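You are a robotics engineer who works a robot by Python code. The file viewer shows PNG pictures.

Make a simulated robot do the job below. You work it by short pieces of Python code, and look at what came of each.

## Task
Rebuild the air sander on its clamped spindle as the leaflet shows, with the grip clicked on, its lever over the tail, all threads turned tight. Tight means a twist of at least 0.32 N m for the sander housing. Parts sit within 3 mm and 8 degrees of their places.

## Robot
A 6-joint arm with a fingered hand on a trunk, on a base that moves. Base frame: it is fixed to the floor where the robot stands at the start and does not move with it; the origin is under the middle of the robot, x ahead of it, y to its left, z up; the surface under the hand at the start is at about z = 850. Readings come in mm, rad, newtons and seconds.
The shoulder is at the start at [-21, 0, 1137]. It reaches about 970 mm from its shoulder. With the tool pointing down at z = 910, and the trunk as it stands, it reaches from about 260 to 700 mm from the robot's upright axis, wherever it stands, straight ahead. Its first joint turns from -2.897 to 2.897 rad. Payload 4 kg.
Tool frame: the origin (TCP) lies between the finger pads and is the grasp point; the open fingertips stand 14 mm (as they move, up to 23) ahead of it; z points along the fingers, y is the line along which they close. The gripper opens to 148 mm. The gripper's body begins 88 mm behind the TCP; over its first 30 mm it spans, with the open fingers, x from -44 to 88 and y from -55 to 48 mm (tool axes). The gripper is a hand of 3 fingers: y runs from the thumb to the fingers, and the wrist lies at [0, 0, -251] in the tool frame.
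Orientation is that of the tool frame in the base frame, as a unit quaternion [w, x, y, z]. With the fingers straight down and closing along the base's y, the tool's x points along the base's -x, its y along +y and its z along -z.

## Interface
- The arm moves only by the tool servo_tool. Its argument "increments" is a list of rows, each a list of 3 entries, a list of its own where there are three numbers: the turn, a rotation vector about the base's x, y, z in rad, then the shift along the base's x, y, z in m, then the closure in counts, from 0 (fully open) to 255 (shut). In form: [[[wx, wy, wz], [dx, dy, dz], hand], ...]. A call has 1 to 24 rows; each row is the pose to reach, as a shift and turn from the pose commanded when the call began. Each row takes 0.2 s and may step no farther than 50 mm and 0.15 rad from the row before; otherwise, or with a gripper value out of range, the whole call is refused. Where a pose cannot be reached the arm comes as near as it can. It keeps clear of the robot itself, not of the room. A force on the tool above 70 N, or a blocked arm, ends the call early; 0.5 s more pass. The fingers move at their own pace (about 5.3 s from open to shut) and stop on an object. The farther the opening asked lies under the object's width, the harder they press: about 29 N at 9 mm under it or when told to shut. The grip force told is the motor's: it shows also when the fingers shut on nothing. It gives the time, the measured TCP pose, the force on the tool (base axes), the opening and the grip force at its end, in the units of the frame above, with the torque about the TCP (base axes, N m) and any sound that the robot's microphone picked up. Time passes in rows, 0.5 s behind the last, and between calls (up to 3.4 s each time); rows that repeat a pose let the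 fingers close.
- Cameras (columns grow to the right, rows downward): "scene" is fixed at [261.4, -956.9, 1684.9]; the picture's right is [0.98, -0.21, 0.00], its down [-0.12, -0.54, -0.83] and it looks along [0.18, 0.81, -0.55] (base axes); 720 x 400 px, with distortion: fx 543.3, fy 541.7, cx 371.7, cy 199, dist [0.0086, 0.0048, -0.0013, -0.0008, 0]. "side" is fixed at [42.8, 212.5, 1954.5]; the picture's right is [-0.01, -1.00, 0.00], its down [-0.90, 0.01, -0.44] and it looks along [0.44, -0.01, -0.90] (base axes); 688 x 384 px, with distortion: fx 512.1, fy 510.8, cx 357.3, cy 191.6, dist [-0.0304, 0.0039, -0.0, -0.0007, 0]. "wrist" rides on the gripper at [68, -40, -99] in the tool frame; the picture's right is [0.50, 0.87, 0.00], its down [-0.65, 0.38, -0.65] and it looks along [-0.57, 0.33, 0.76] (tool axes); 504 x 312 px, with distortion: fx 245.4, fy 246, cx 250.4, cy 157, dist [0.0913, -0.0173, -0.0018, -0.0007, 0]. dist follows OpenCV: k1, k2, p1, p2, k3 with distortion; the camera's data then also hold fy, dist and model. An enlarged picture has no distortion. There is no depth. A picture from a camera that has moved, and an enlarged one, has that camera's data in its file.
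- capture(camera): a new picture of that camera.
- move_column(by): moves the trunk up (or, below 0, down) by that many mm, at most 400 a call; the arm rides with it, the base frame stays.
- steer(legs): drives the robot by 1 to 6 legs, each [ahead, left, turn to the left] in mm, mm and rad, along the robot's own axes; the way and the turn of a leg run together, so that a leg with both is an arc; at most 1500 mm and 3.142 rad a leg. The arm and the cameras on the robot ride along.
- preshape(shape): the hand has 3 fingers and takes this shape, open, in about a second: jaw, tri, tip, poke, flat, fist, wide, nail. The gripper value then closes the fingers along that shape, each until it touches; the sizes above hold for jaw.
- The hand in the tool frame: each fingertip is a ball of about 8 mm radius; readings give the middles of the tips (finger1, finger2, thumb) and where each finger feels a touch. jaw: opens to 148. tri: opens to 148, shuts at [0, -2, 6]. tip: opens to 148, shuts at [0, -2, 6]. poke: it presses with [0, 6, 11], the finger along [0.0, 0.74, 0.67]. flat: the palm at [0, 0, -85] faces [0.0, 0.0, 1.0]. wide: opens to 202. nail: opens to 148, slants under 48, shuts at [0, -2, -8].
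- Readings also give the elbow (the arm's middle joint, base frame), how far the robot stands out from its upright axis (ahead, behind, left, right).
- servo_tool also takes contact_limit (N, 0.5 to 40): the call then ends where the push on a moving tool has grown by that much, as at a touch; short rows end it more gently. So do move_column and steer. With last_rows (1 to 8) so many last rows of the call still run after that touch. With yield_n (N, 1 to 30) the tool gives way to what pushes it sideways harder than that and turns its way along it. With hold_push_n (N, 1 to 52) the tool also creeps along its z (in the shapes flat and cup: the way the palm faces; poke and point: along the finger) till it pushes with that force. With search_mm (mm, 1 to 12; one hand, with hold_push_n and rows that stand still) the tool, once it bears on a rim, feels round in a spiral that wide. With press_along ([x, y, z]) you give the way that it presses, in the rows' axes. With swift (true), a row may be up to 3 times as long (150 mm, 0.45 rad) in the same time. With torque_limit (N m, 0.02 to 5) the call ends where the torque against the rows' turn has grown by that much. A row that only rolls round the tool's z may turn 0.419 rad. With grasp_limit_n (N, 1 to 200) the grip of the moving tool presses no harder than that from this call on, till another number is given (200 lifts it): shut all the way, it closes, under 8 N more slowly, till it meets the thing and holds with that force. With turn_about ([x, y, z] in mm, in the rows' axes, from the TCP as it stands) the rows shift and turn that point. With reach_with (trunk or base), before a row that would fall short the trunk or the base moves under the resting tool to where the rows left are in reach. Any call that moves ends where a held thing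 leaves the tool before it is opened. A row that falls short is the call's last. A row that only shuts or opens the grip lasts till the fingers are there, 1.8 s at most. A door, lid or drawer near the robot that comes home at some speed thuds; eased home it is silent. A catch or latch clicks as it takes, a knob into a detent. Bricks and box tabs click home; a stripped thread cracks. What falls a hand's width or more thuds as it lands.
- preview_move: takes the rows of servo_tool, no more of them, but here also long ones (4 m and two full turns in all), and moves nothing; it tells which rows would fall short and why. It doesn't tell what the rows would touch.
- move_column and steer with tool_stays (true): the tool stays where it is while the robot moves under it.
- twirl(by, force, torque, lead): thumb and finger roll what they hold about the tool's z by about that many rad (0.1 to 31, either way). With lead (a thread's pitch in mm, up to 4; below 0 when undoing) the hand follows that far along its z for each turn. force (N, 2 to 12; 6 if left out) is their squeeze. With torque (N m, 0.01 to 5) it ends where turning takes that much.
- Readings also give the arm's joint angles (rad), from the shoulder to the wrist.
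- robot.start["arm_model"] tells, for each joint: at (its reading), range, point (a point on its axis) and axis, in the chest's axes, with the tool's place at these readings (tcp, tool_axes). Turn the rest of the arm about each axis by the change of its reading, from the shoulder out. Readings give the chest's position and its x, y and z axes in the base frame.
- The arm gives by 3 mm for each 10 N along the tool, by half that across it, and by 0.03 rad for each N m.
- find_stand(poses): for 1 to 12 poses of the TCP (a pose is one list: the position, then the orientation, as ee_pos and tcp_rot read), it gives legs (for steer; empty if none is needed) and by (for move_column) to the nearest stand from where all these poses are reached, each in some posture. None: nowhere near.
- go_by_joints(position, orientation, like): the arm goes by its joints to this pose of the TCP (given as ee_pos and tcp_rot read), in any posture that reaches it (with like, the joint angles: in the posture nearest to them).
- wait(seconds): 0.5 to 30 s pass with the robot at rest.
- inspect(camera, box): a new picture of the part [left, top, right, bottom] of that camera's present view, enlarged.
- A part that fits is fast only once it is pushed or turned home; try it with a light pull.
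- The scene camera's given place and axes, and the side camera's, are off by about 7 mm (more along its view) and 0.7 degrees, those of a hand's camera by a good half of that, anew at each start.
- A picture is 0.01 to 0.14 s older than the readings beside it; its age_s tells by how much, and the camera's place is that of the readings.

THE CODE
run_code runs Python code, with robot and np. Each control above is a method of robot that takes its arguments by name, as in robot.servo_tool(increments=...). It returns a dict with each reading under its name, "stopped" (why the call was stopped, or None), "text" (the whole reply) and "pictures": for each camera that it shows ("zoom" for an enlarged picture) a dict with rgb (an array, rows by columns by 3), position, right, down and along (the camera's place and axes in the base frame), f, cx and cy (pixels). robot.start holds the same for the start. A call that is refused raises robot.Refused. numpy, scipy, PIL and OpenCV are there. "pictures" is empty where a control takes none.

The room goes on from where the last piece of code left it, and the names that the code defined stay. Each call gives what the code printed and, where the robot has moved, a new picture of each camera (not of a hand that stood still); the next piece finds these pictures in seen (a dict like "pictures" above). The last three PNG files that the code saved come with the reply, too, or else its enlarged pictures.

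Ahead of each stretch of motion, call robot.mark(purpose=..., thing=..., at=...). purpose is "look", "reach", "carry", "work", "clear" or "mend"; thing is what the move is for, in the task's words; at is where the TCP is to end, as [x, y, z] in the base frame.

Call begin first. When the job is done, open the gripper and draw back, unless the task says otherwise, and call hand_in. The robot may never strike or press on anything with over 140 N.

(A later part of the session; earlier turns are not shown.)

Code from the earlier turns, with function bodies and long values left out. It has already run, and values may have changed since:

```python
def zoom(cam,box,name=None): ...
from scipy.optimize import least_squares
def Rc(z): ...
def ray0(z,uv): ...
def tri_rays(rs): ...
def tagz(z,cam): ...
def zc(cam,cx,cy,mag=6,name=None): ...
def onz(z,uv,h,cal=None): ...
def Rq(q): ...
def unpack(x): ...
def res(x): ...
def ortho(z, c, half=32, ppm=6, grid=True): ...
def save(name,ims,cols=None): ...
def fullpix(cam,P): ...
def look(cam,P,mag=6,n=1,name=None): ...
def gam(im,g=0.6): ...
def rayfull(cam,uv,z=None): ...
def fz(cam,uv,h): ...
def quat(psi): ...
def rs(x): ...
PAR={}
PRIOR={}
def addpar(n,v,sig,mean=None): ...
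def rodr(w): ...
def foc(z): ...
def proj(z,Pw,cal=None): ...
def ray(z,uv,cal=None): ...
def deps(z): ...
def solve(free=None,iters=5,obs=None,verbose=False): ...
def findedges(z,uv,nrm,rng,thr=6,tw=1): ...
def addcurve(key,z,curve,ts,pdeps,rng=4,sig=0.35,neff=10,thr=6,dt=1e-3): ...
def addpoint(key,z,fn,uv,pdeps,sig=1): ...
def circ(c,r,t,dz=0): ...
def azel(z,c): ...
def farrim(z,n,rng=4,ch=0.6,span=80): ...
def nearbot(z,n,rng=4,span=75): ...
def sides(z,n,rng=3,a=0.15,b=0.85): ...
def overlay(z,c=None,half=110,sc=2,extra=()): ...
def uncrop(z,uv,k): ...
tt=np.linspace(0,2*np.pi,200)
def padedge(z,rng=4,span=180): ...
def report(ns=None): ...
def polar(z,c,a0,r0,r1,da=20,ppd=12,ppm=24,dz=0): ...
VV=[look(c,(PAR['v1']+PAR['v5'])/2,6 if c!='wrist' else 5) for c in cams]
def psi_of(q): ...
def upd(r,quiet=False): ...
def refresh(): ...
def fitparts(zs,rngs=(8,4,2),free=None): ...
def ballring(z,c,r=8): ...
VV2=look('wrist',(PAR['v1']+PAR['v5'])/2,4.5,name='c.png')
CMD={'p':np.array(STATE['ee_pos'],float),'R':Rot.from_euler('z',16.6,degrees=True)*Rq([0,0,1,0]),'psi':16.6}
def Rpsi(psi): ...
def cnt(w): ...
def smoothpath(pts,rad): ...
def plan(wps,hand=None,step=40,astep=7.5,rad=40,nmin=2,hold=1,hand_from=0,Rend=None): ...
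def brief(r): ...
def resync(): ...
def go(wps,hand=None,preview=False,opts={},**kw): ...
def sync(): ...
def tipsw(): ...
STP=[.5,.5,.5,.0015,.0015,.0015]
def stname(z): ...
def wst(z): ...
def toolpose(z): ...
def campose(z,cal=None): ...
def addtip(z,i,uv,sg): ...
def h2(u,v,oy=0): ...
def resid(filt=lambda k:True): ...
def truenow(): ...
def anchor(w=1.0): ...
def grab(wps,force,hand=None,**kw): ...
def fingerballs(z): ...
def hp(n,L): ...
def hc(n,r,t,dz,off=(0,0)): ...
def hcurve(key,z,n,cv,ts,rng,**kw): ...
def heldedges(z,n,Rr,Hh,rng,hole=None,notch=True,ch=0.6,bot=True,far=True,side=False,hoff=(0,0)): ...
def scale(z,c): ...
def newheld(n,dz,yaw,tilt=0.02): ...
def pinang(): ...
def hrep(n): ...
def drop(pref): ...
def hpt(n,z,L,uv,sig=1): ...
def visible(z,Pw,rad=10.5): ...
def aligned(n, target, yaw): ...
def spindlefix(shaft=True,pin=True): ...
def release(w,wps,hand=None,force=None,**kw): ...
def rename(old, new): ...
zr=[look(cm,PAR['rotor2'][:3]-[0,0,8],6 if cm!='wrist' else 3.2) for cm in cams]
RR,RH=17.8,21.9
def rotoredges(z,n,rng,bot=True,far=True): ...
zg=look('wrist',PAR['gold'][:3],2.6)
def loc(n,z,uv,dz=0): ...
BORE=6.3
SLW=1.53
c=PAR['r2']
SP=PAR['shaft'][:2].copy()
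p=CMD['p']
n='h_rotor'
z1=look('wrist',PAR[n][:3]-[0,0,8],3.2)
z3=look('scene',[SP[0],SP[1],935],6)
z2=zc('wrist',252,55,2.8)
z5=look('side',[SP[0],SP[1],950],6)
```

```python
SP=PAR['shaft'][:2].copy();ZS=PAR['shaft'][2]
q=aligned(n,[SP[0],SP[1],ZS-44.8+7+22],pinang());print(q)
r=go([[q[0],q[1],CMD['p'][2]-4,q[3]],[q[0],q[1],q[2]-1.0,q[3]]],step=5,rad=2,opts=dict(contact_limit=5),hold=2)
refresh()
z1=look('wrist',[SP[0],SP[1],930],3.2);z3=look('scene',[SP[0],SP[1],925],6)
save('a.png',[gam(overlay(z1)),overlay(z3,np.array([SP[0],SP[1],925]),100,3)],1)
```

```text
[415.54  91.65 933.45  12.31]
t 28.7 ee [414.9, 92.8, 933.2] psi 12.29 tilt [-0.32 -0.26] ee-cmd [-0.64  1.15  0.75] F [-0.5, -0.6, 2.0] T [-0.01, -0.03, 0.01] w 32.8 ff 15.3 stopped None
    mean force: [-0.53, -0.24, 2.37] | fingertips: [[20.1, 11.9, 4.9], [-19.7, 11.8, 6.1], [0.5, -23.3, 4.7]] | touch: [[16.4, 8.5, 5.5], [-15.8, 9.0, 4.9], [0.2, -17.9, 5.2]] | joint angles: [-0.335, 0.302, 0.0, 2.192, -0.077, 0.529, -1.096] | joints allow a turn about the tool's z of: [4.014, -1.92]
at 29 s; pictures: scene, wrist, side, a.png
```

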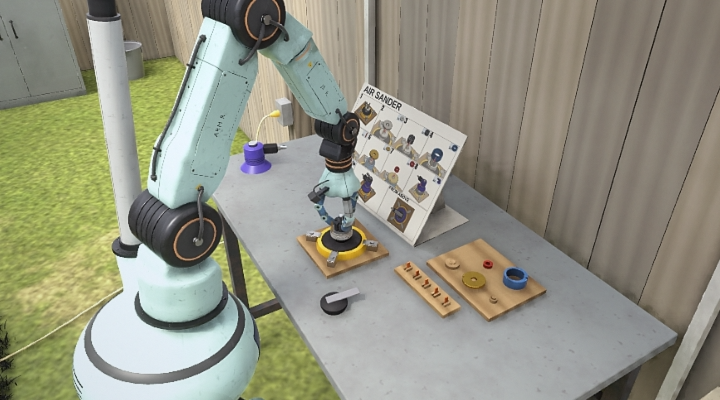

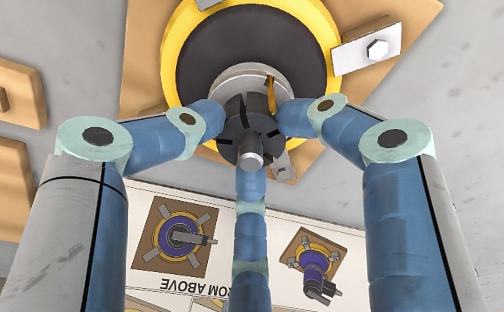

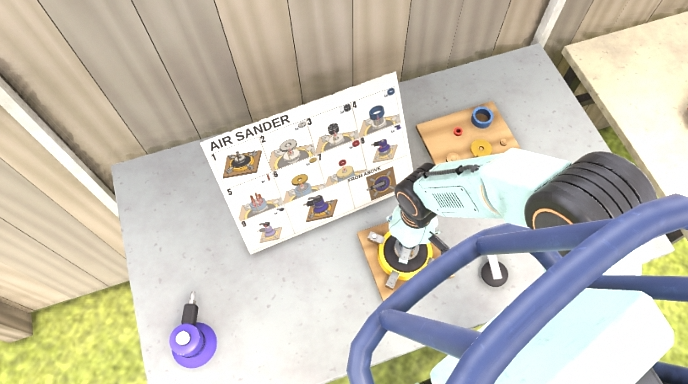

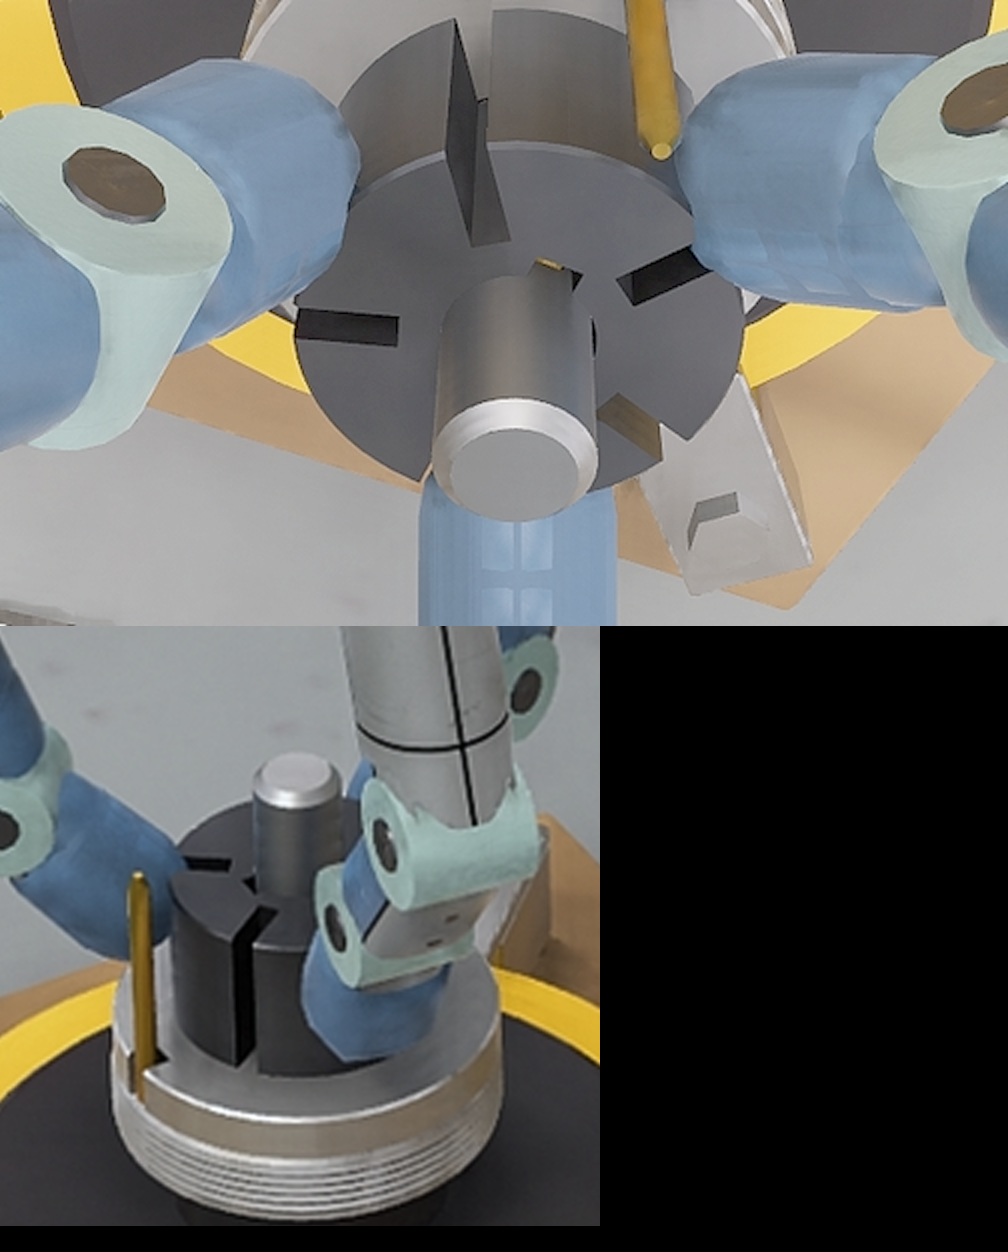

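```python
STP[:]=[.7,.7,.7,.002,.002,.002]
for k in PAR:
    if k.startswith('st_wrist'): PRIOR[k]=(np.zeros(6),np.array(STP))
za,zb=spindlefix();print('true-cmd',truenow()[0]-CMD['p'])
p=CMD['p'].copy();ps=CMD['psi']
robot.mark(purpose='clear',thing='rotor',at=[float(p[0]),float(p[1]),985])
r=release(48,[[p[0],p[1],985,ps]],step=30,hold=0)
c=PAR['blue']
robot.mark(purpose='reach',thing='cylinder (blue) of the air sander',at=[float(c[0]),float(c[1]),884])
r=go([[560,-20,1005,38],[c[0]-10,c[1],965,72],[c[0],c[1],935,72],[c[0],c[1],911,72]],cnt(68),rad=[80,40,10],step=38)
refresh()
zs=[('blue',look('wrist',PAR['blue'][:3]-[0,0,8],2.6))]
save('a.png',overlay(zs[0][1],extra=[circ(PAR['blue'],26,tt)]))
```

```text
true-cmd [-0.22  0.27  1.98]
t 30.7 ee [415.8, 91.0, 985.5] psi 12.29 tilt [-0.32 -0.26] ee-cmd [ 0.26 -0.65  0.5 ] F [-0.8, -0.5, 0.5] T [-0.03, 0.02, -0.02] w 48.7 ff 0.0 stopped None
    fingertips: [[27.5, 16.2, 6.1], [-28.2, 15.8, 5.9], [0.0, -32.1, 5.0]] | joint angles: [-0.339, 0.19, 0.0, 2.161, -0.063, 0.672, -1.112] | joints allow a turn about the tool's z of: [4.014, -1.92]
t 34.1 ee [772.2, -125.7, 912.4] psi 72.02 tilt [0. 0.] ee-cmd [0.4  0.37 1.4 ] F [0.3, -0.6, -0.6] T [0.01, 0.02, 0.02] w 68.3 ff 0.1 stopped None
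    fingertips: [[36.1, 20.8, 6.2], [-36.0, 20.7, 6.0], [-0.3, -42.1, 6.4]] | joint angles: [0.278, 0.977, 0.0, 0.915, 0.035, 1.133, -2.826] | joints allow a turn about the tool's z of: [5.76, -0.175]
at 34 s; pictures: scene, wrist, side, a.png
```

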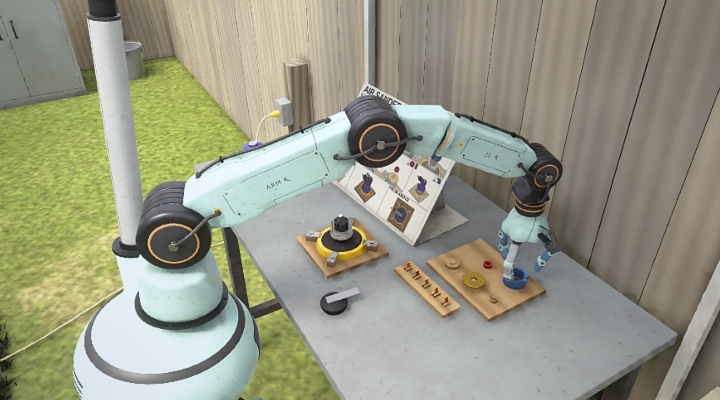

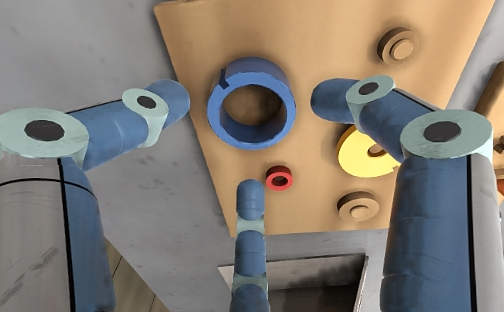

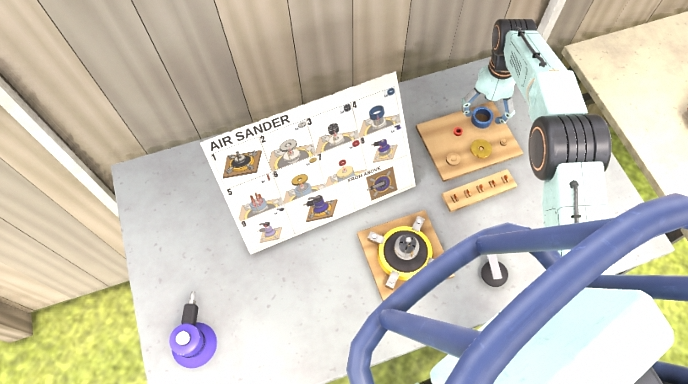

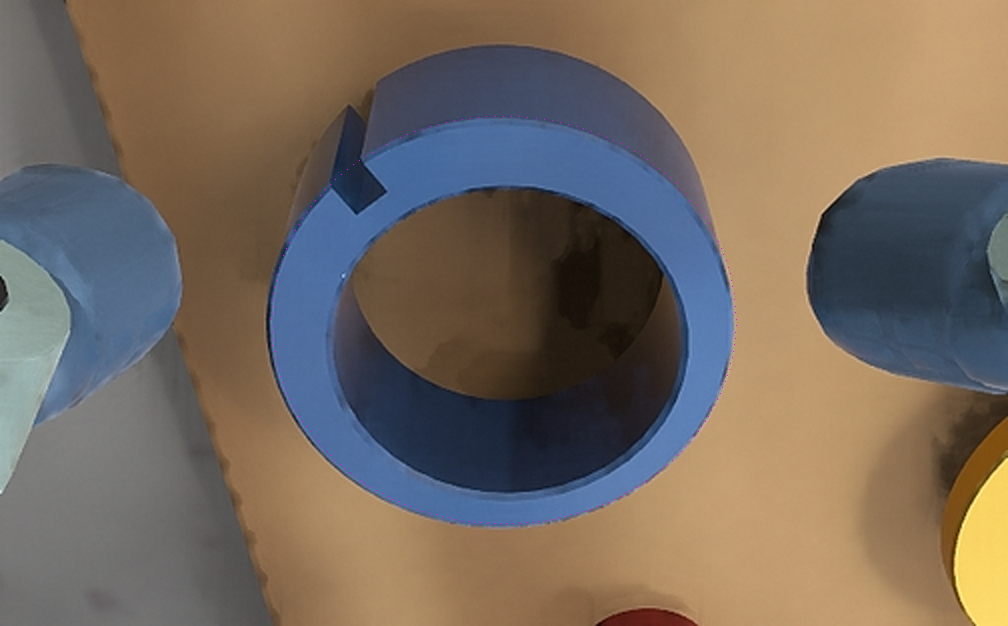

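```python
zs.append(('red',look('wrist',PAR['red'][:3]-[0,0,4],5)))
fitparts(zs,(4,2,1.5));print('true-cmd',truenow()[0]-CMD['p']);report(['cal_wrist','blue','red'])
z=zs[0][1];c=PAR['blue'].copy()
nn=onz(z,[h2(357,214),h2(387,191)],c[2])-c[:3];print(nn,np.degrees(np.arctan2(*nn.mean(0)[[1,0]]))%360)
bo=onz(z,[h2(*u) for u in [(510,492),(338,350),(681,350),(400,455),(620,455)]],c[2]-1)-c[:3]
s=least_squares(lambda x:np.linalg.norm(bo[:,:2]-x[:2],axis=1)-x[2],[0,0,20]);print('bore',s.x,s.fun)
anchor(.7)
r=grab([[c[0],c[1],883,72]],15,cnt(62),step=12)
assert r['grip_width']>44 and r['finger_force']>10
SP=PAR['shaft'][:2].copy()
robot.mark(purpose='carry',thing='cylinder (blue) onto the spindle',at=[float(SP[0]),float(SP[1]),933])
p=CMD['p'];pe=72+198.4-319.2
r=go([[p[0],p[1],925,72],[570,-30,1005,10],[SP[0],SP[1],1005,pe],[SP[0],SP[1],970,pe]],rad=[35,80,25],step=34)
refresh()
def hover_measure(n,dz,Rr,Hh,mag=2.6,notch=True,side=True,yaw=198.4):
    newheld(n,dz,yaw)
    z1=look('wrist',PAR[n][:3]-[0,0,Hh/3],mag);z3=look('scene',[SP[0],SP[1],935],6);z2=zc('wrist',252,55,2.8)
    for rng in (7,3,2):
        padedge(z2,rng,100);sides(z2,'pin',min(rng,4),.08,.2);solve(iters=2,free=[wst(z2)])
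    for rng in (1.8,1.2,.6,.3):
        heldedges(z1,n,Rr,Hh,max(2,rng*scale(z1,PAR[n])),notch=notch);heldedges(z3,n,Rr,Hh,max(2,rng*scale(z3,PAR[n])),notch=False,side=side)
        solve(iters=3,free=[n,wst(z2)])
    solve(iters=2);hrep(n)
    resid(lambda k:k[1] in [z['id'] for z in (z1,z2,z3)])
    save('a.png',[gam(overlay(z1),.8),overlay(z2)],1);save('c.png',overlay(z3,np.array([SP[0],SP[1],945]),110,3))
    return z1,z2,z3
n='h_blue';z1,z2,z3=hover_measure(n,1.7,26.07,22)
```

```text
true-cmd [0.21 0.05 0.88]
cal_wrist (array([2.43, 1.46, 1.9 ]), array([ 4.28, -7.62, -2.54, -0.46])) [0.34 0.33 0.46]
blue [ 771.89 -125.86  885.15   26.17   22.07] [0.41 0.42 0.49]
red [734.51 -61.28 871.38  11.     8.56] [0.37 0.39 0.48]
[[ 17.88 -12.87   0.  ]
 [ 15.2  -16.03   0.  ]] 318.85186916912727
bore [-1.45  1.03 19.44] [ 0.19  0.07 -0.   -0.18 -0.08]
t 36.4 ee [773.0, -126.7, 885.1] psi 71.86 tilt [-0.07  0.09] ee-cmd [ 1.11 -0.84  2.1 ] F [0.7, -0.5, 0.0] T [-0.02, -0.03, 0.01] w 48.3 ff 14.7 stopped None
    mean force: [0.13, 0.1, -0.24] | fingertips: [[27.0, 15.9, 5.5], [-26.0, 16.8, 4.7], [-0.2, -30.6, 5.3]] | touch: [[23.5, 14.3, 5.1], [-23.3, 14.3, 5.1], [-0.2, -25.7, 4.3]] | joint angles: [0.276, 1.018, 0.0, 0.92, 0.037, 1.087, -2.826] | joints allow a turn about the tool's z of: [5.76, -0.175]
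t 40.8 ee [414.7, 92.4, 969.3] psi -48.77 tilt [-0.11  0.3 ] ee-cmd [-0.62  0.61 -0.7 ] F [-0.3, 0.3, -0.6] T [0.0, -0.01, 0.0] w 48.3 ff 15.2 stopped None
    fingertips: [[26.7, 17.1, 5.7], [-28.1, 16.0, 4.7], [0.1, -29.8, 4.5]] | touch: [[22.1, 13.5, 4.7], [-23.2, 14.0, 4.5], [-0.7, -24.9, 5.0]] | joint angles: [-0.342, 0.229, 0.0, 2.168, -0.075, 0.635, -0.03] | joints allow a turn about the tool's z of: [2.967, -2.967]
h_blue centre [416.52  92.44 970.84] tilt(rotvec deg) [0.39 0.36] yaw 197.67 sd [0.33 0.35 0.45] [0.19 0.14 0.23] 
  rel TCP [1.13 0.46 1.76] rel shaft [ 1.19  0.59 20.49] pin ang 198.47 true TCP [415.39  91.98 969.07] true-cmd [ 0.07  0.18 -0.93] tool tilt [-0.15 -0.08  0.01]
('pad', 112) 107 rms 0.60 med -0.40; ('pin_side-1', 112) 20 rms 0.18 med 0.06; ('pin_side1', 112) 20 rms 0.14 med -0.12; ('h_blue_far', 110) 68 rms 0.55 med 0.26; ('h_blue_bot', 110) 35 rms 0.96 med 0.21; ('h_blue_n-1', 110) 12 rms 0.72 med 0.75; ('h_blue_n0', 110) 10 rms 0.47 med -0.24; ('h_blue_far', 111) 44 rms 0.77 med 0.20; ('h_blue_bot', 111) 48 rms 0.91 med 0.29; ('h_blue_n1', 110) 3 rms 3.32 med -3.33;
at 41 s; pictures: scene, wrist, side, a.png, c.png
```

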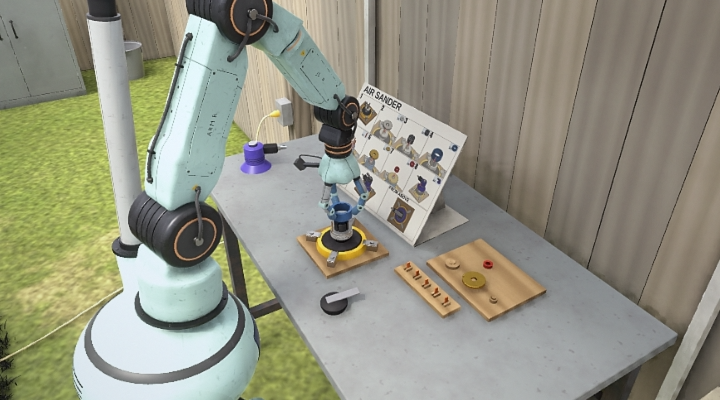

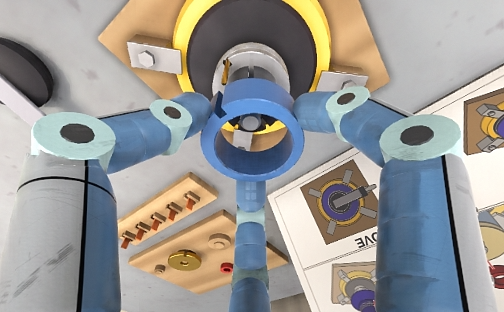

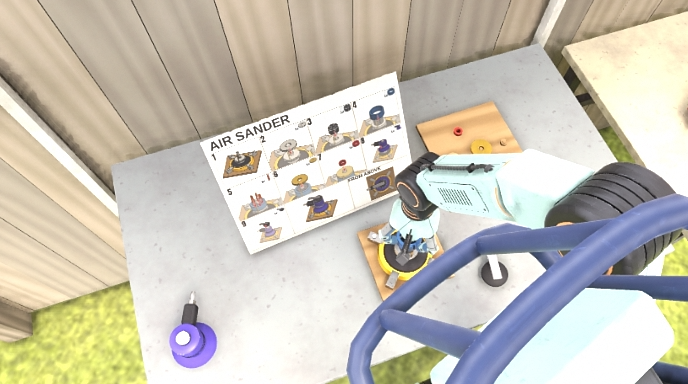

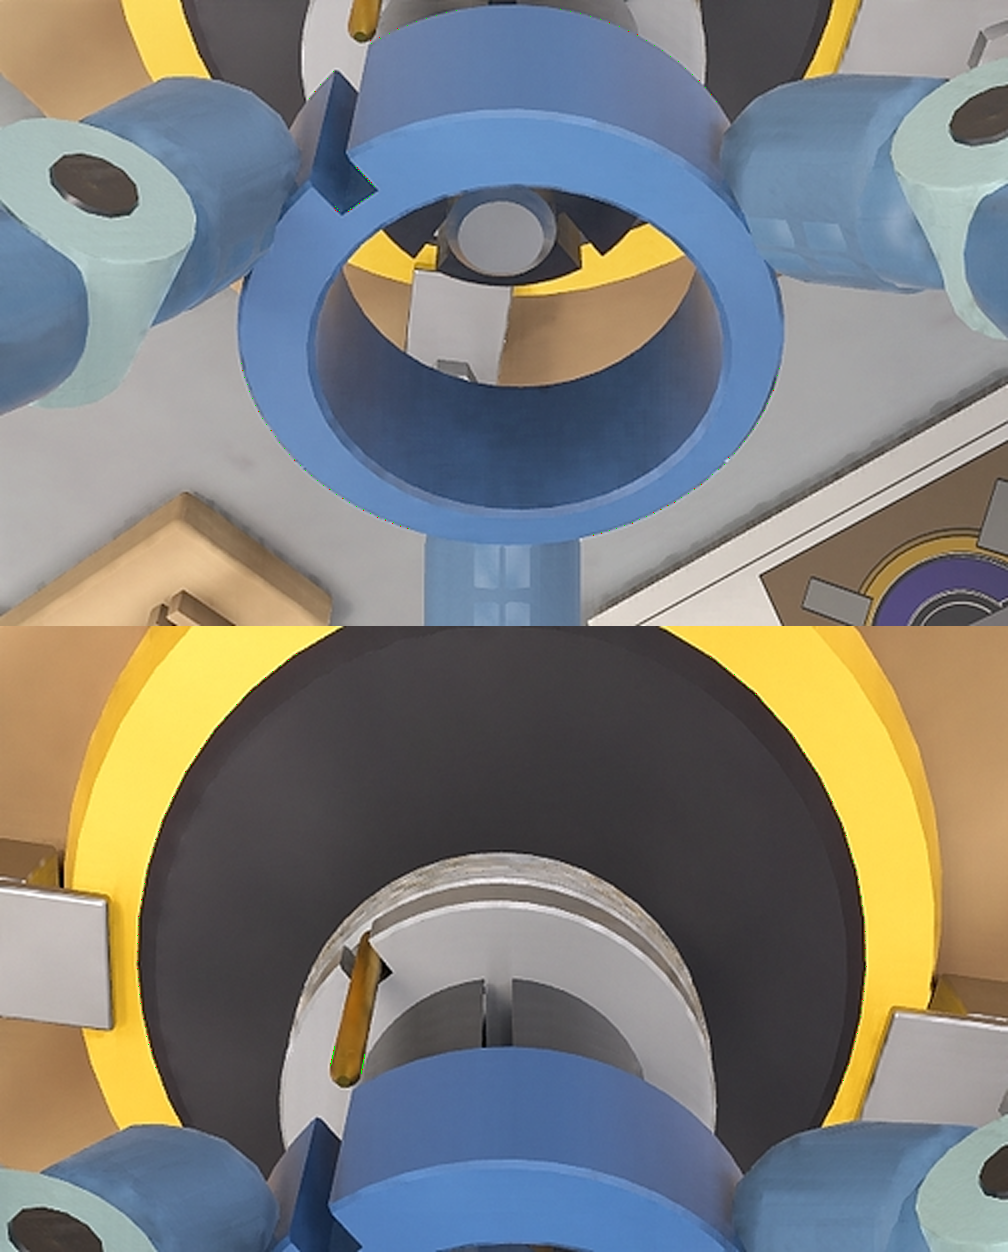

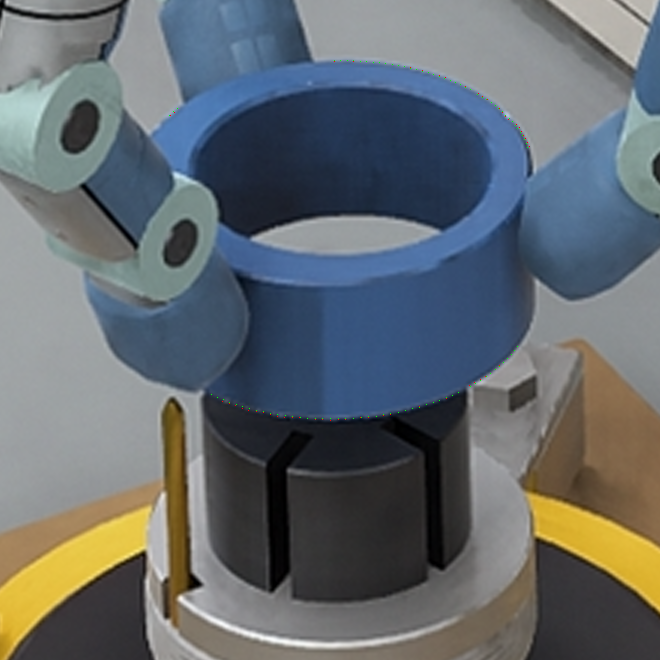

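```python
drop('h_blue_n')
hpt(n,z1,(22,2.1,0),h2(342,214),.5);hpt(n,z1,(22,-2.1,0),h2(377,190),.5);hpt(n,z1,(26,2.1,-22),h2(336,71),1)
addpoint('pintop',z1,lambda:PAR['pin'][:3],h2(361,36),['pin'],.7);addpoint('shafttop',z1,lambda:PAR['shaft'][:3],h2(501,237.5),['shaft'],.7)
solve(iters=3);hrep(n);resid(lambda k:k[1]==z1['id'])
print([loc(n,z1,h2(*uv),-1) for uv in [(520,510),(317,360),(722,360)]],[loc(n,z1,h2(*uv),-22) for uv in [(520,387)]])
SP=PAR['shaft'][:2].copy();ZS=PAR['shaft'][2]
u=np.array([np.cos(np.radians(pinang())),np.sin(np.radians(pinang()))])
mid=hp(n,[0,0,-16])-PAR[n][:3]
T=SP+0.12*u-mid[:2]
q=aligned(n,[T[0],T[1],ZS-44.8+7+22],pinang());print(q)
assert np.linalg.norm(q[:2]-CMD['p'][:2])<2 and abs(q[3]-CMD['psi'])<2
r=go([[q[0],q[1],CMD['p'][2]-2,q[3]],[q[0],q[1],q[2]-1.0,q[3]]],step=4,rad=1,opts=dict(contact_limit=5),hold=2)
refresh()
z1=look('wrist',[SP[0],SP[1],930],2.6);z3=look('scene',[SP[0],SP[1],925],6)
save('a.png',[gam(overlay(z1)),overlay(z3,np.array([SP[0],SP[1],925]),100,3)],1)
```

```text
h_blue centre [416.5   92.46 970.81] tilt(rotvec deg) [0.31 0.11] yaw 198.1 sd [0.33 0.35 0.44] [0.18 0.17 0.27] 
  rel TCP [1.08 0.48 1.72] rel shaft [ 1.17  0.61 20.41] pin ang 198.46 true TCP [415.42  91.97 969.09] true-cmd [ 0.1   0.18 -0.91] tool tilt [-0.15 -0.06  0.03]
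('h_blue_far', 110) 68 rms 0.59 med 0.36; ('h_blue_bot', 110) 35 rms 0.95 med 0.18; ('h_blue_pt(22, 2.1, 0)', 110) 2 rms 1.07 med -0.74; ('h_blue_pt(22, -2.1, 0)', 110) 2 rms 0.53 med -0.45; ('h_blue_pt(26, 2.1, -22)', 110) 2 rms 1.38 med -0.52; ('pintop', 110) 2 rms 0.92 med -0.07; ('shafttop', 110) 2 rms 0.32 med -0.10; 
[array([-17.58,  11.69,  -1.  ]), array([10.6, 15.4, -1. ]), array([-12.78, -16.14,  -1.  ])] [array([-17.74,  11.76, -22.  ])]
[414.07  91.05 933.79 -48.44]
t 43.8 ee [414.6, 90.4, 933.9] psi -48.57 tilt [-0.01  0.26] ee-cmd [ 0.53 -0.65  1.11] F [-0.1, -0.4, -0.1] T [0.01, 0.01, 0.02] w 48.5 ff 14.6 stopped None
    mean force: [0.38, -0.18, -0.41] | fingertips: [[27.6, 16.2, 4.7], [-27.7, 15.7, 5.0], [0.1, -29.8, 4.5]] | touch: [[22.5, 13.6, 5.2], [-22.3, 13.5, 4.9], [-0.7, -24.6, 5.0]] | joint angles: [-0.337, 0.304, 0.0, 2.194, -0.086, 0.532, -0.023] | joints allow a turn about the tool's z of: [2.967, -2.967]
at 44 s; pictures: scene, wrist, side, a.png
```

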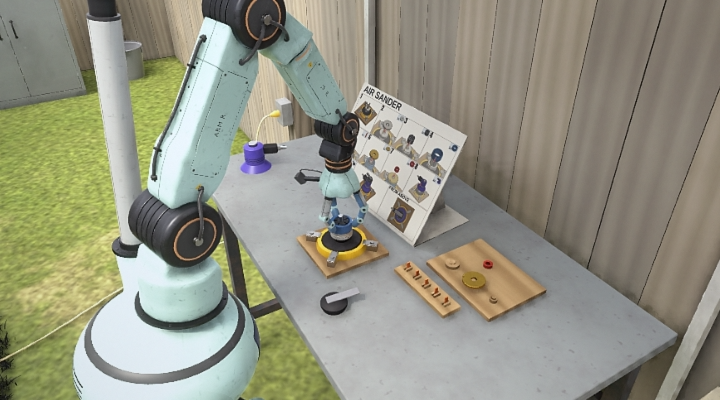

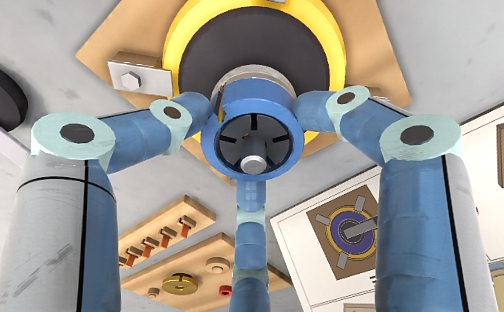

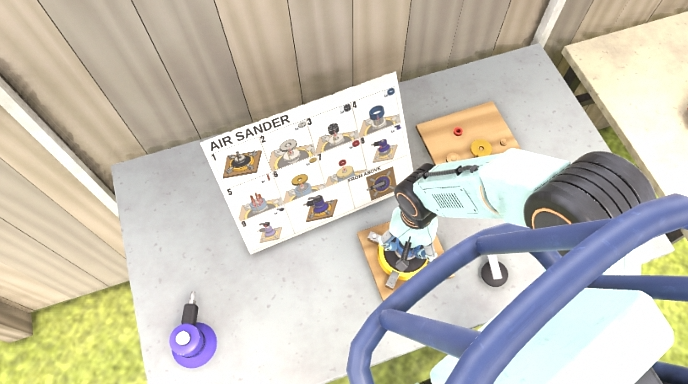

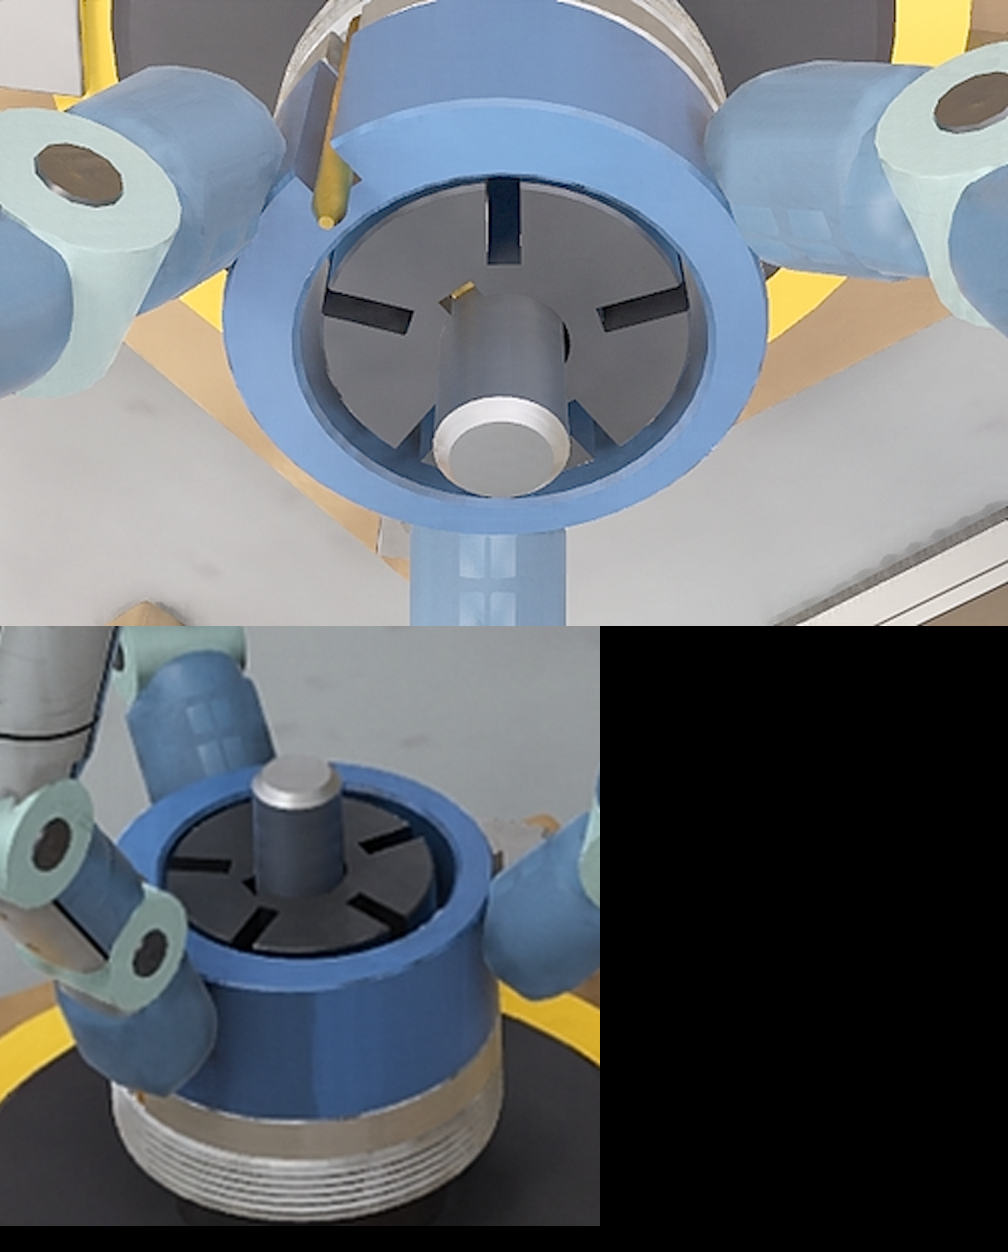

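```python
za,zb=spindlefix(shaft=False,pin=False)
addpoint('pintop',z1,lambda:PAR['pin'][:3],h2(326,222),['pin'],.7);addpoint('shafttop',z1,lambda:PAR['shaft'][:3],h2(502,459),['shaft'],.7)
addpar('rs',[SP[0],SP[1],934.6,0,0,np.radians(198.4)],[.5,.5,1,1e-5,1e-5,.1])
addpar('bs',[SP[0],SP[1],934.8,0,0,np.radians(198.4)],[.5,.5,1,.005,.005,.1])
def clear_of_shaft(z,Pw,m=.7):
    o=campose(z)[0];ok=np.ones(len(Pw),bool)
    for c,r in ((PAR['shaft'],6),(PAR['pin'],1.5)):
        for h in np.linspace(934.6,c[2],8):
            q=Pw+(o-Pw)*((h-Pw[:,2])/(o[2]-Pw[:,2]))[:,None]
            ok&=(np.linalg.norm(q[:,:2]-c[:2],axis=1)>r+m)|(h<Pw[:,2]-.5)
    return ok
def slotedges(z,n,rng,ks=range(5)):
    for k in ks:
        Rk=rodr([0,0,np.radians(36+72*k)])
        for sg in (-1,1,0):
            if sg: cv=lambda t,sg=sg,Rk=Rk:hp(n,np.stack([t,SLW*sg+0*t,0*t],1)@Rk.T);ts=np.linspace(10.5,16.5,10)
            else: cv=lambda t,Rk=Rk:hp(n,np.stack([9.55+0*t,t,0*t],1)@Rk.T);ts=np.linspace(-.9,.9,5)
            ts=ts[clear_of_shaft(z,cv(ts))]
            if len(ts)>=3: hcurve('_s%d%d'%(k,sg),z,n,cv,ts,max(1.5,rng*scale(z,PAR[n])),neff=2,thr=3)
for rng in (.7,.4):
    for z in (z1,z3):
        slotedges(z,'rs',rng);heldedges(z,'bs',26.07,22,max(2,rng*scale(z,PAR['bs'])),notch=False)
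    solve(iters=2)
hrep('rs');hrep('bs')
addpar('vdim',[7.5,2.4,21],[1,.5,1.5])
def vanecorner(n,a,b,c):
    w,t,h=PAR['vdim'];return np.array([a*w/2,b*t/2,-c*h])
def vaneedges(z,n,rng,cmax=.6,mask=None,inner=False):
    o=campose(z)[0];h=PAR[n];Rv=rodr([h[3],h[4],0])@rodr([0,0,h[5]]);lo=Rv.T@(o-h[:3]);w,t,hh=PAR['vdim']
    vis={(0,1):lo[0]>w/2,(0,-1):lo[0]<-w/2,(1,1):lo[1]>t/2,(1,-1):lo[1]<-t/2,(2,0):True,(2,1):False}
    fs=list(vis);cntp=0
    for i,f1 in enumerate(fs):
        for f2 in fs[i+1:]:
            if f1[0]==f2[0] or not(vis[f1]!=vis[f2] or (inner and vis[f1] and f2==(2,0))): continue
            if f2==(2,1) and cmax<1: continue
            ax=3-f1[0]-f2[0]
            def cv(s,f1=f1,f2=f2,ax=ax):
                L=np.zeros((len(s),3));L[:,f1[0]]=f1[1];L[:,f2[0]]=f2[1];L[:,ax]=s
                return hp(n,L*PAR['vdim']*[.5,.5,-1])
            ts=np.linspace(.06,min(cmax,.95),20) if ax==2 else np.linspace(-.7,.7,8 if ax==0 else 4)
            ok=visible(z,cv(ts),9.5) if mask is None else mask(z,cv(ts))
            if ok.sum()>=3: cntp+=addcurve(n+'_e%s%s'%(f1,f2),z,cv,ts[ok],[n,'vdim'],max(1.5,min(rng,1.1)*scale(z,h)),neff=[2,1,3][ax],thr=4)
    return cntp
def vanewire(n):
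    s=np.linspace(-1,1,40);E=[]
    for a in (-1,1):
        for b in (-1,1): E.append(np.stack([a+0*s,b+0*s,(s+1)/2],1))
        for c in (0,1): E+=[np.stack([a+0*s,s,c+0*s],1),np.stack([s,a+0*s,c+0*s],1)]
    return hp(n,np.concatenate(E)*PAR['vdim']*[.5,.5,-1])
for i in range(5):
    c=PAR['v1']+(PAR['v5']-PAR['v1'])*i/4;addpar('va%d'%i,list(c)+[0,0,np.radians(21)],[2,2,1,1e-4,1e-4,.02])
for rng in (1,.7,.5):
    for i in range(5):
        for z in VV+[VV2]: vaneedges(z,'va%d'%i,rng)
    solve(iters=2,free=['va%d'%i for i in range(5)]+['vdim'])
print(PAR['vdim'])
for i in range(5): print(PAR['va%d'%i][:3],np.degrees(PAR['va%d'%i][5]))
save('b.png',[overlay(z,PAR['va2'][:3]-[0,0,10],45,5,extra=[vanewire('va2')]) for z in VV])
```

```text
rs centre [415.57  92.2  934.45] tilt(rotvec deg) [0. 0.] yaw 198.56 sd [0.23 0.24 0.37] [0.   0.   0.14] 
  rel TCP [1.33 1.58 1.08] rel shaft [  0.18   0.32 -16.01] pin ang 198.45 true TCP [414.23  90.62 933.36] true-cmd [ 0.16 -0.43  0.57] tool tilt [-0.15 -0.03 -0.12]
bs centre [415.26  91.21 935.07] tilt(rotvec deg) [0.16 0.08] yaw 198.4 sd [0.24 0.24 0.37] [0.17 0.21 5.73] 
  rel TCP [1.03 0.59 1.71] rel shaft [ -0.13  -0.68 -15.39] pin ang 198.45 true TCP [414.23  90.62 933.36] true-cmd [ 0.16 -0.43  0.57] tool tilt [-0.15 -0.03 -0.12]
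[ 7.67  2.49 21.  ]
[548.96 -33.57 883.97] 20.927522348001037
[561.08 -65.25 883.84] 20.697361658108058
[573.16 -97.06 883.91] 21.76437967294676
[ 585.27 -128.65  883.79] 21.311413879444796
[ 597.44 -160.41  883.73] 21.586352209484193
at 44 s; pictures: b.png
```

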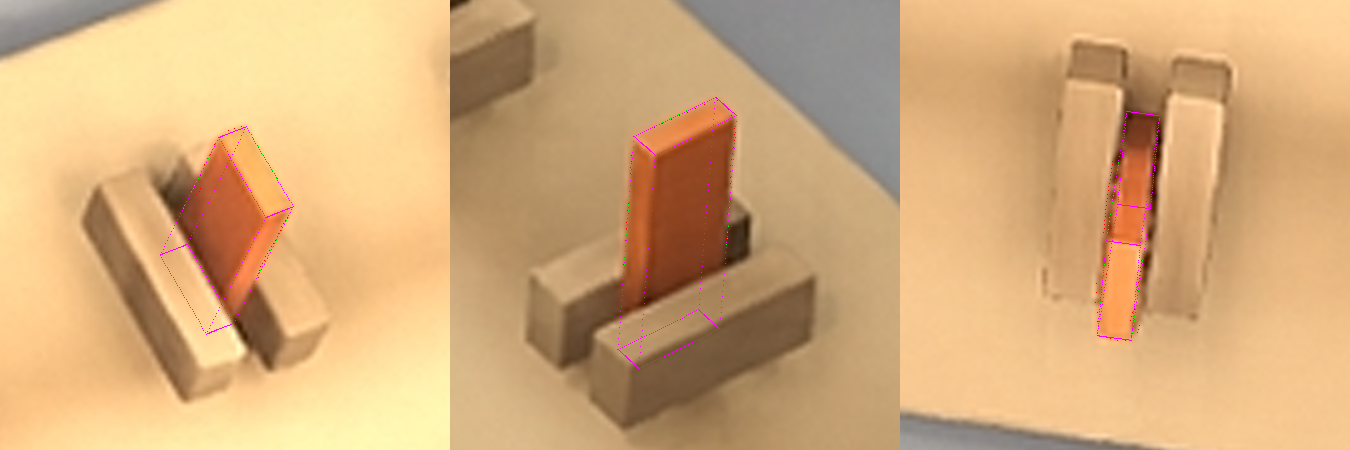

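```python
p=CMD['p'].copy();ps=CMD['psi']
r=go([[p[0]+.1,p[1]+.55,p[2]-1.0,ps]],nmin=1,hold=0)
p=CMD['p'].copy()
robot.mark(purpose='clear',thing='cylinder (blue)',at=[float(p[0]),float(p[1]),980])
r=release(62,[[p[0],p[1],980,ps]],step=30,hold=0)
def uvec(a): return np.array([np.cos(np.radians(a)),np.sin(np.radians(a)),0])
c=PAR['va0'][:3]+5.3*uvec(21)
robot.mark(purpose='reach',thing='first vane',at=[float(c[0]),float(c[1]),886])
r=go([[480,30,990,-30],[c[0],c[1],950,-9],[c[0],c[1],903,-9]],cnt(14),rad=[40,30],step=28)
refresh()
z1=look('wrist',PAR['va0'][:3]-[0,0,5],3);z3=look('scene',PAR['va0'][:3]+[0,0,10],6)
save('a.png',[overlay(z1,extra=[vanewire('va0')]),overlay(z3,PAR['va0'][:3]+[0,0,10],100,3,extra=[vanewire('va0')])],1)
```

```text
t 44.2 ee [414.6, 90.4, 933.6] psi -48.57 tilt [-0.16  0.2 ] ee-cmd [ 0.43 -1.2   1.81] F [-0.9, -0.7, 2.4] T [-0.01, 0.05, 0.0] w 48.6 ff 14.9 stopped None
    fingertips: [[27.6, 16.2, 4.7], [-27.7, 15.7, 5.0], [0.1, -29.8, 4.5]] | touch: [[23.9, 14.1, 5.3], [-23.3, 14.3, 5.7], [-1.3, -25.3, 4.9]] | joint angles: [-0.337, 0.305, 0.0, 2.194, -0.086, 0.531, -0.023] | joints allow a turn about the tool's z of: [2.967, -2.967]
t 46.1 ee [413.7, 90.5, 981.5] psi -48.57 tilt [-0.16  0.2 ] ee-cmd [-0.47 -1.1   1.5 ] F [-0.1, 0.4, -0.4] T [0.02, -0.04, 0.02] w 63.4 ff 0.0 stopped None
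    fingertips: [[33.9, 20.1, 5.6], [-33.0, 19.7, 5.5], [0.2, -39.7, 6.2]] | joint angles: [-0.342, 0.201, 0.0, 2.166, -0.072, 0.661, -0.035] | joints allow a turn about the tool's z of: [2.967, -2.967]
t 48.7 ee [554.2, -32.7, 902.2] psi -9.06 tilt [-0.36 -0.2 ] ee-cmd [ 0.29 -1.03 -0.8 ] F [0.1, 0.8, -0.2] T [0.01, -0.01, 0.0] w 12.7 ff 0.0 stopped None
    fingertips: [[13.6, 7.4, 5.5], [-13.5, 6.8, 6.4], [-0.3, -15.0, 6.2]] | joint angles: [0.068, 0.497, 0.0, 1.936, 0.017, 0.583, -1.204] | joints allow a turn about the tool's z of: [4.189, -1.745]
at 49 s; pictures: scene, wrist, side, a.png
```

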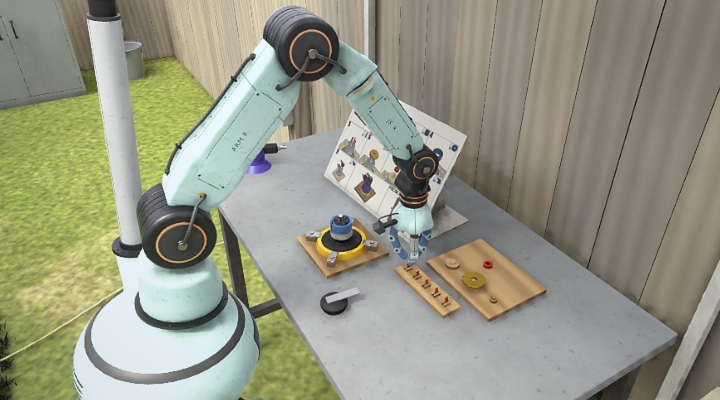

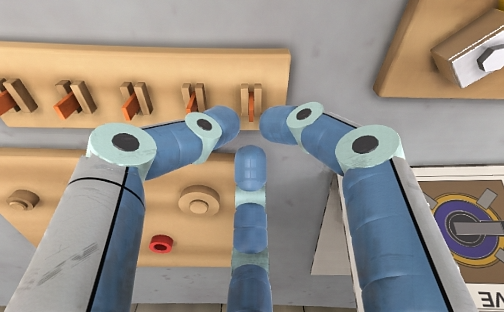

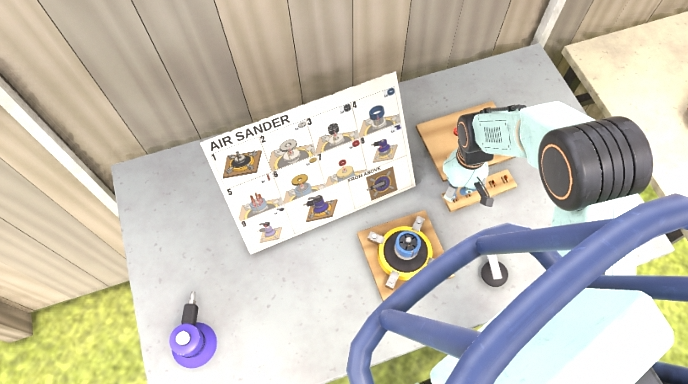

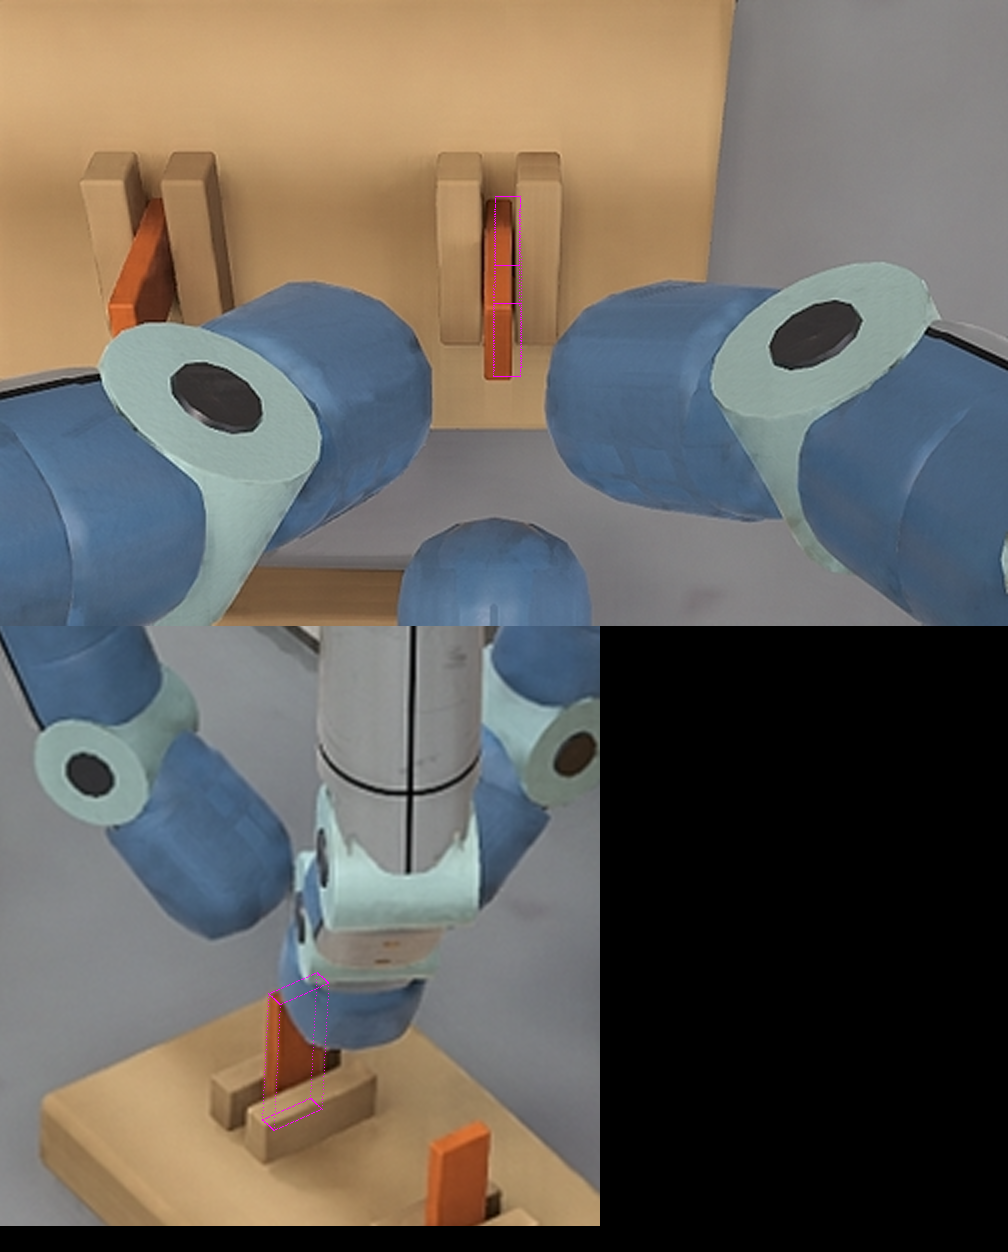

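```python
st=wst(z1)
addpoint('seed',z1,lambda:hp('va0',[0,0,0]),h2(498,342),['va0'],2)
solve(iters=2,free=[st])
zv=look('wrist',PAR['va3'][:3]-[0,0,8],2.8);zr_=look('wrist',PAR['red'][:3]-[0,0,4],6)
for rng in (.8,.5,.3):
    for i in range(5):
        for z in (z1,zv): vaneedges(z,'va%d'%i,rng,cmax=1 if (i==0 and z is z1) else .6)
    fitparts([('red',zr_)],(3*rng,),free=[st,'vdim'])
drop('seed');solve(iters=2)
print('true-cmd',truenow()[0]-CMD['p'],PAR['vdim'],PAR['va0']);report([st])
p,R=truenow()
def inhand(Pw):
    # (toward camera, lateral to the picture's right, down) in the tool frame
    p,R=truenow();t=(np.asarray(Pw)-p)@R
    return np.stack([t@uvec(-30),t@uvec(60),t[...,2]],-1)
print(inhand(onz(z1,[h2(432,395),h2(546,400),h2(494,518)],p[2]-6)),inhand(PAR['va0'][:3]))
save('a.png',[overlay(z1,extra=[ballring(z1,t) for t in p+np.array([14.8*uvec(a)+[0,0,6] for a in (30,150,270)])@R.T]),overlay(zv)],1)
zz=[look(c_,[SP[0],SP[1],930],6) for c_ in ('side','scene')]
save('b.png',[gam(overlay(z,np.array([SP[0],SP[1],930]),85,3)) for z in zz])
```

```text
true-cmd [-0.58 -0.46 -0.34] [ 7.67  2.47 21.34] [549.03 -33.57 883.89   0.     0.     0.37]
st_wrist_48.7 (array([-0.87,  0.56,  0.46]), array([-0.34, -1.47,  0.36])) [0.22 0.22 0.24]
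[[ 7.49 -5.21  5.94]
 [ 7.02  4.34  5.94]
 [-5.56 -0.05  6.05]] [ 4.69  0.19 18.74]
at 49 s; pictures: a.png, b.png
```

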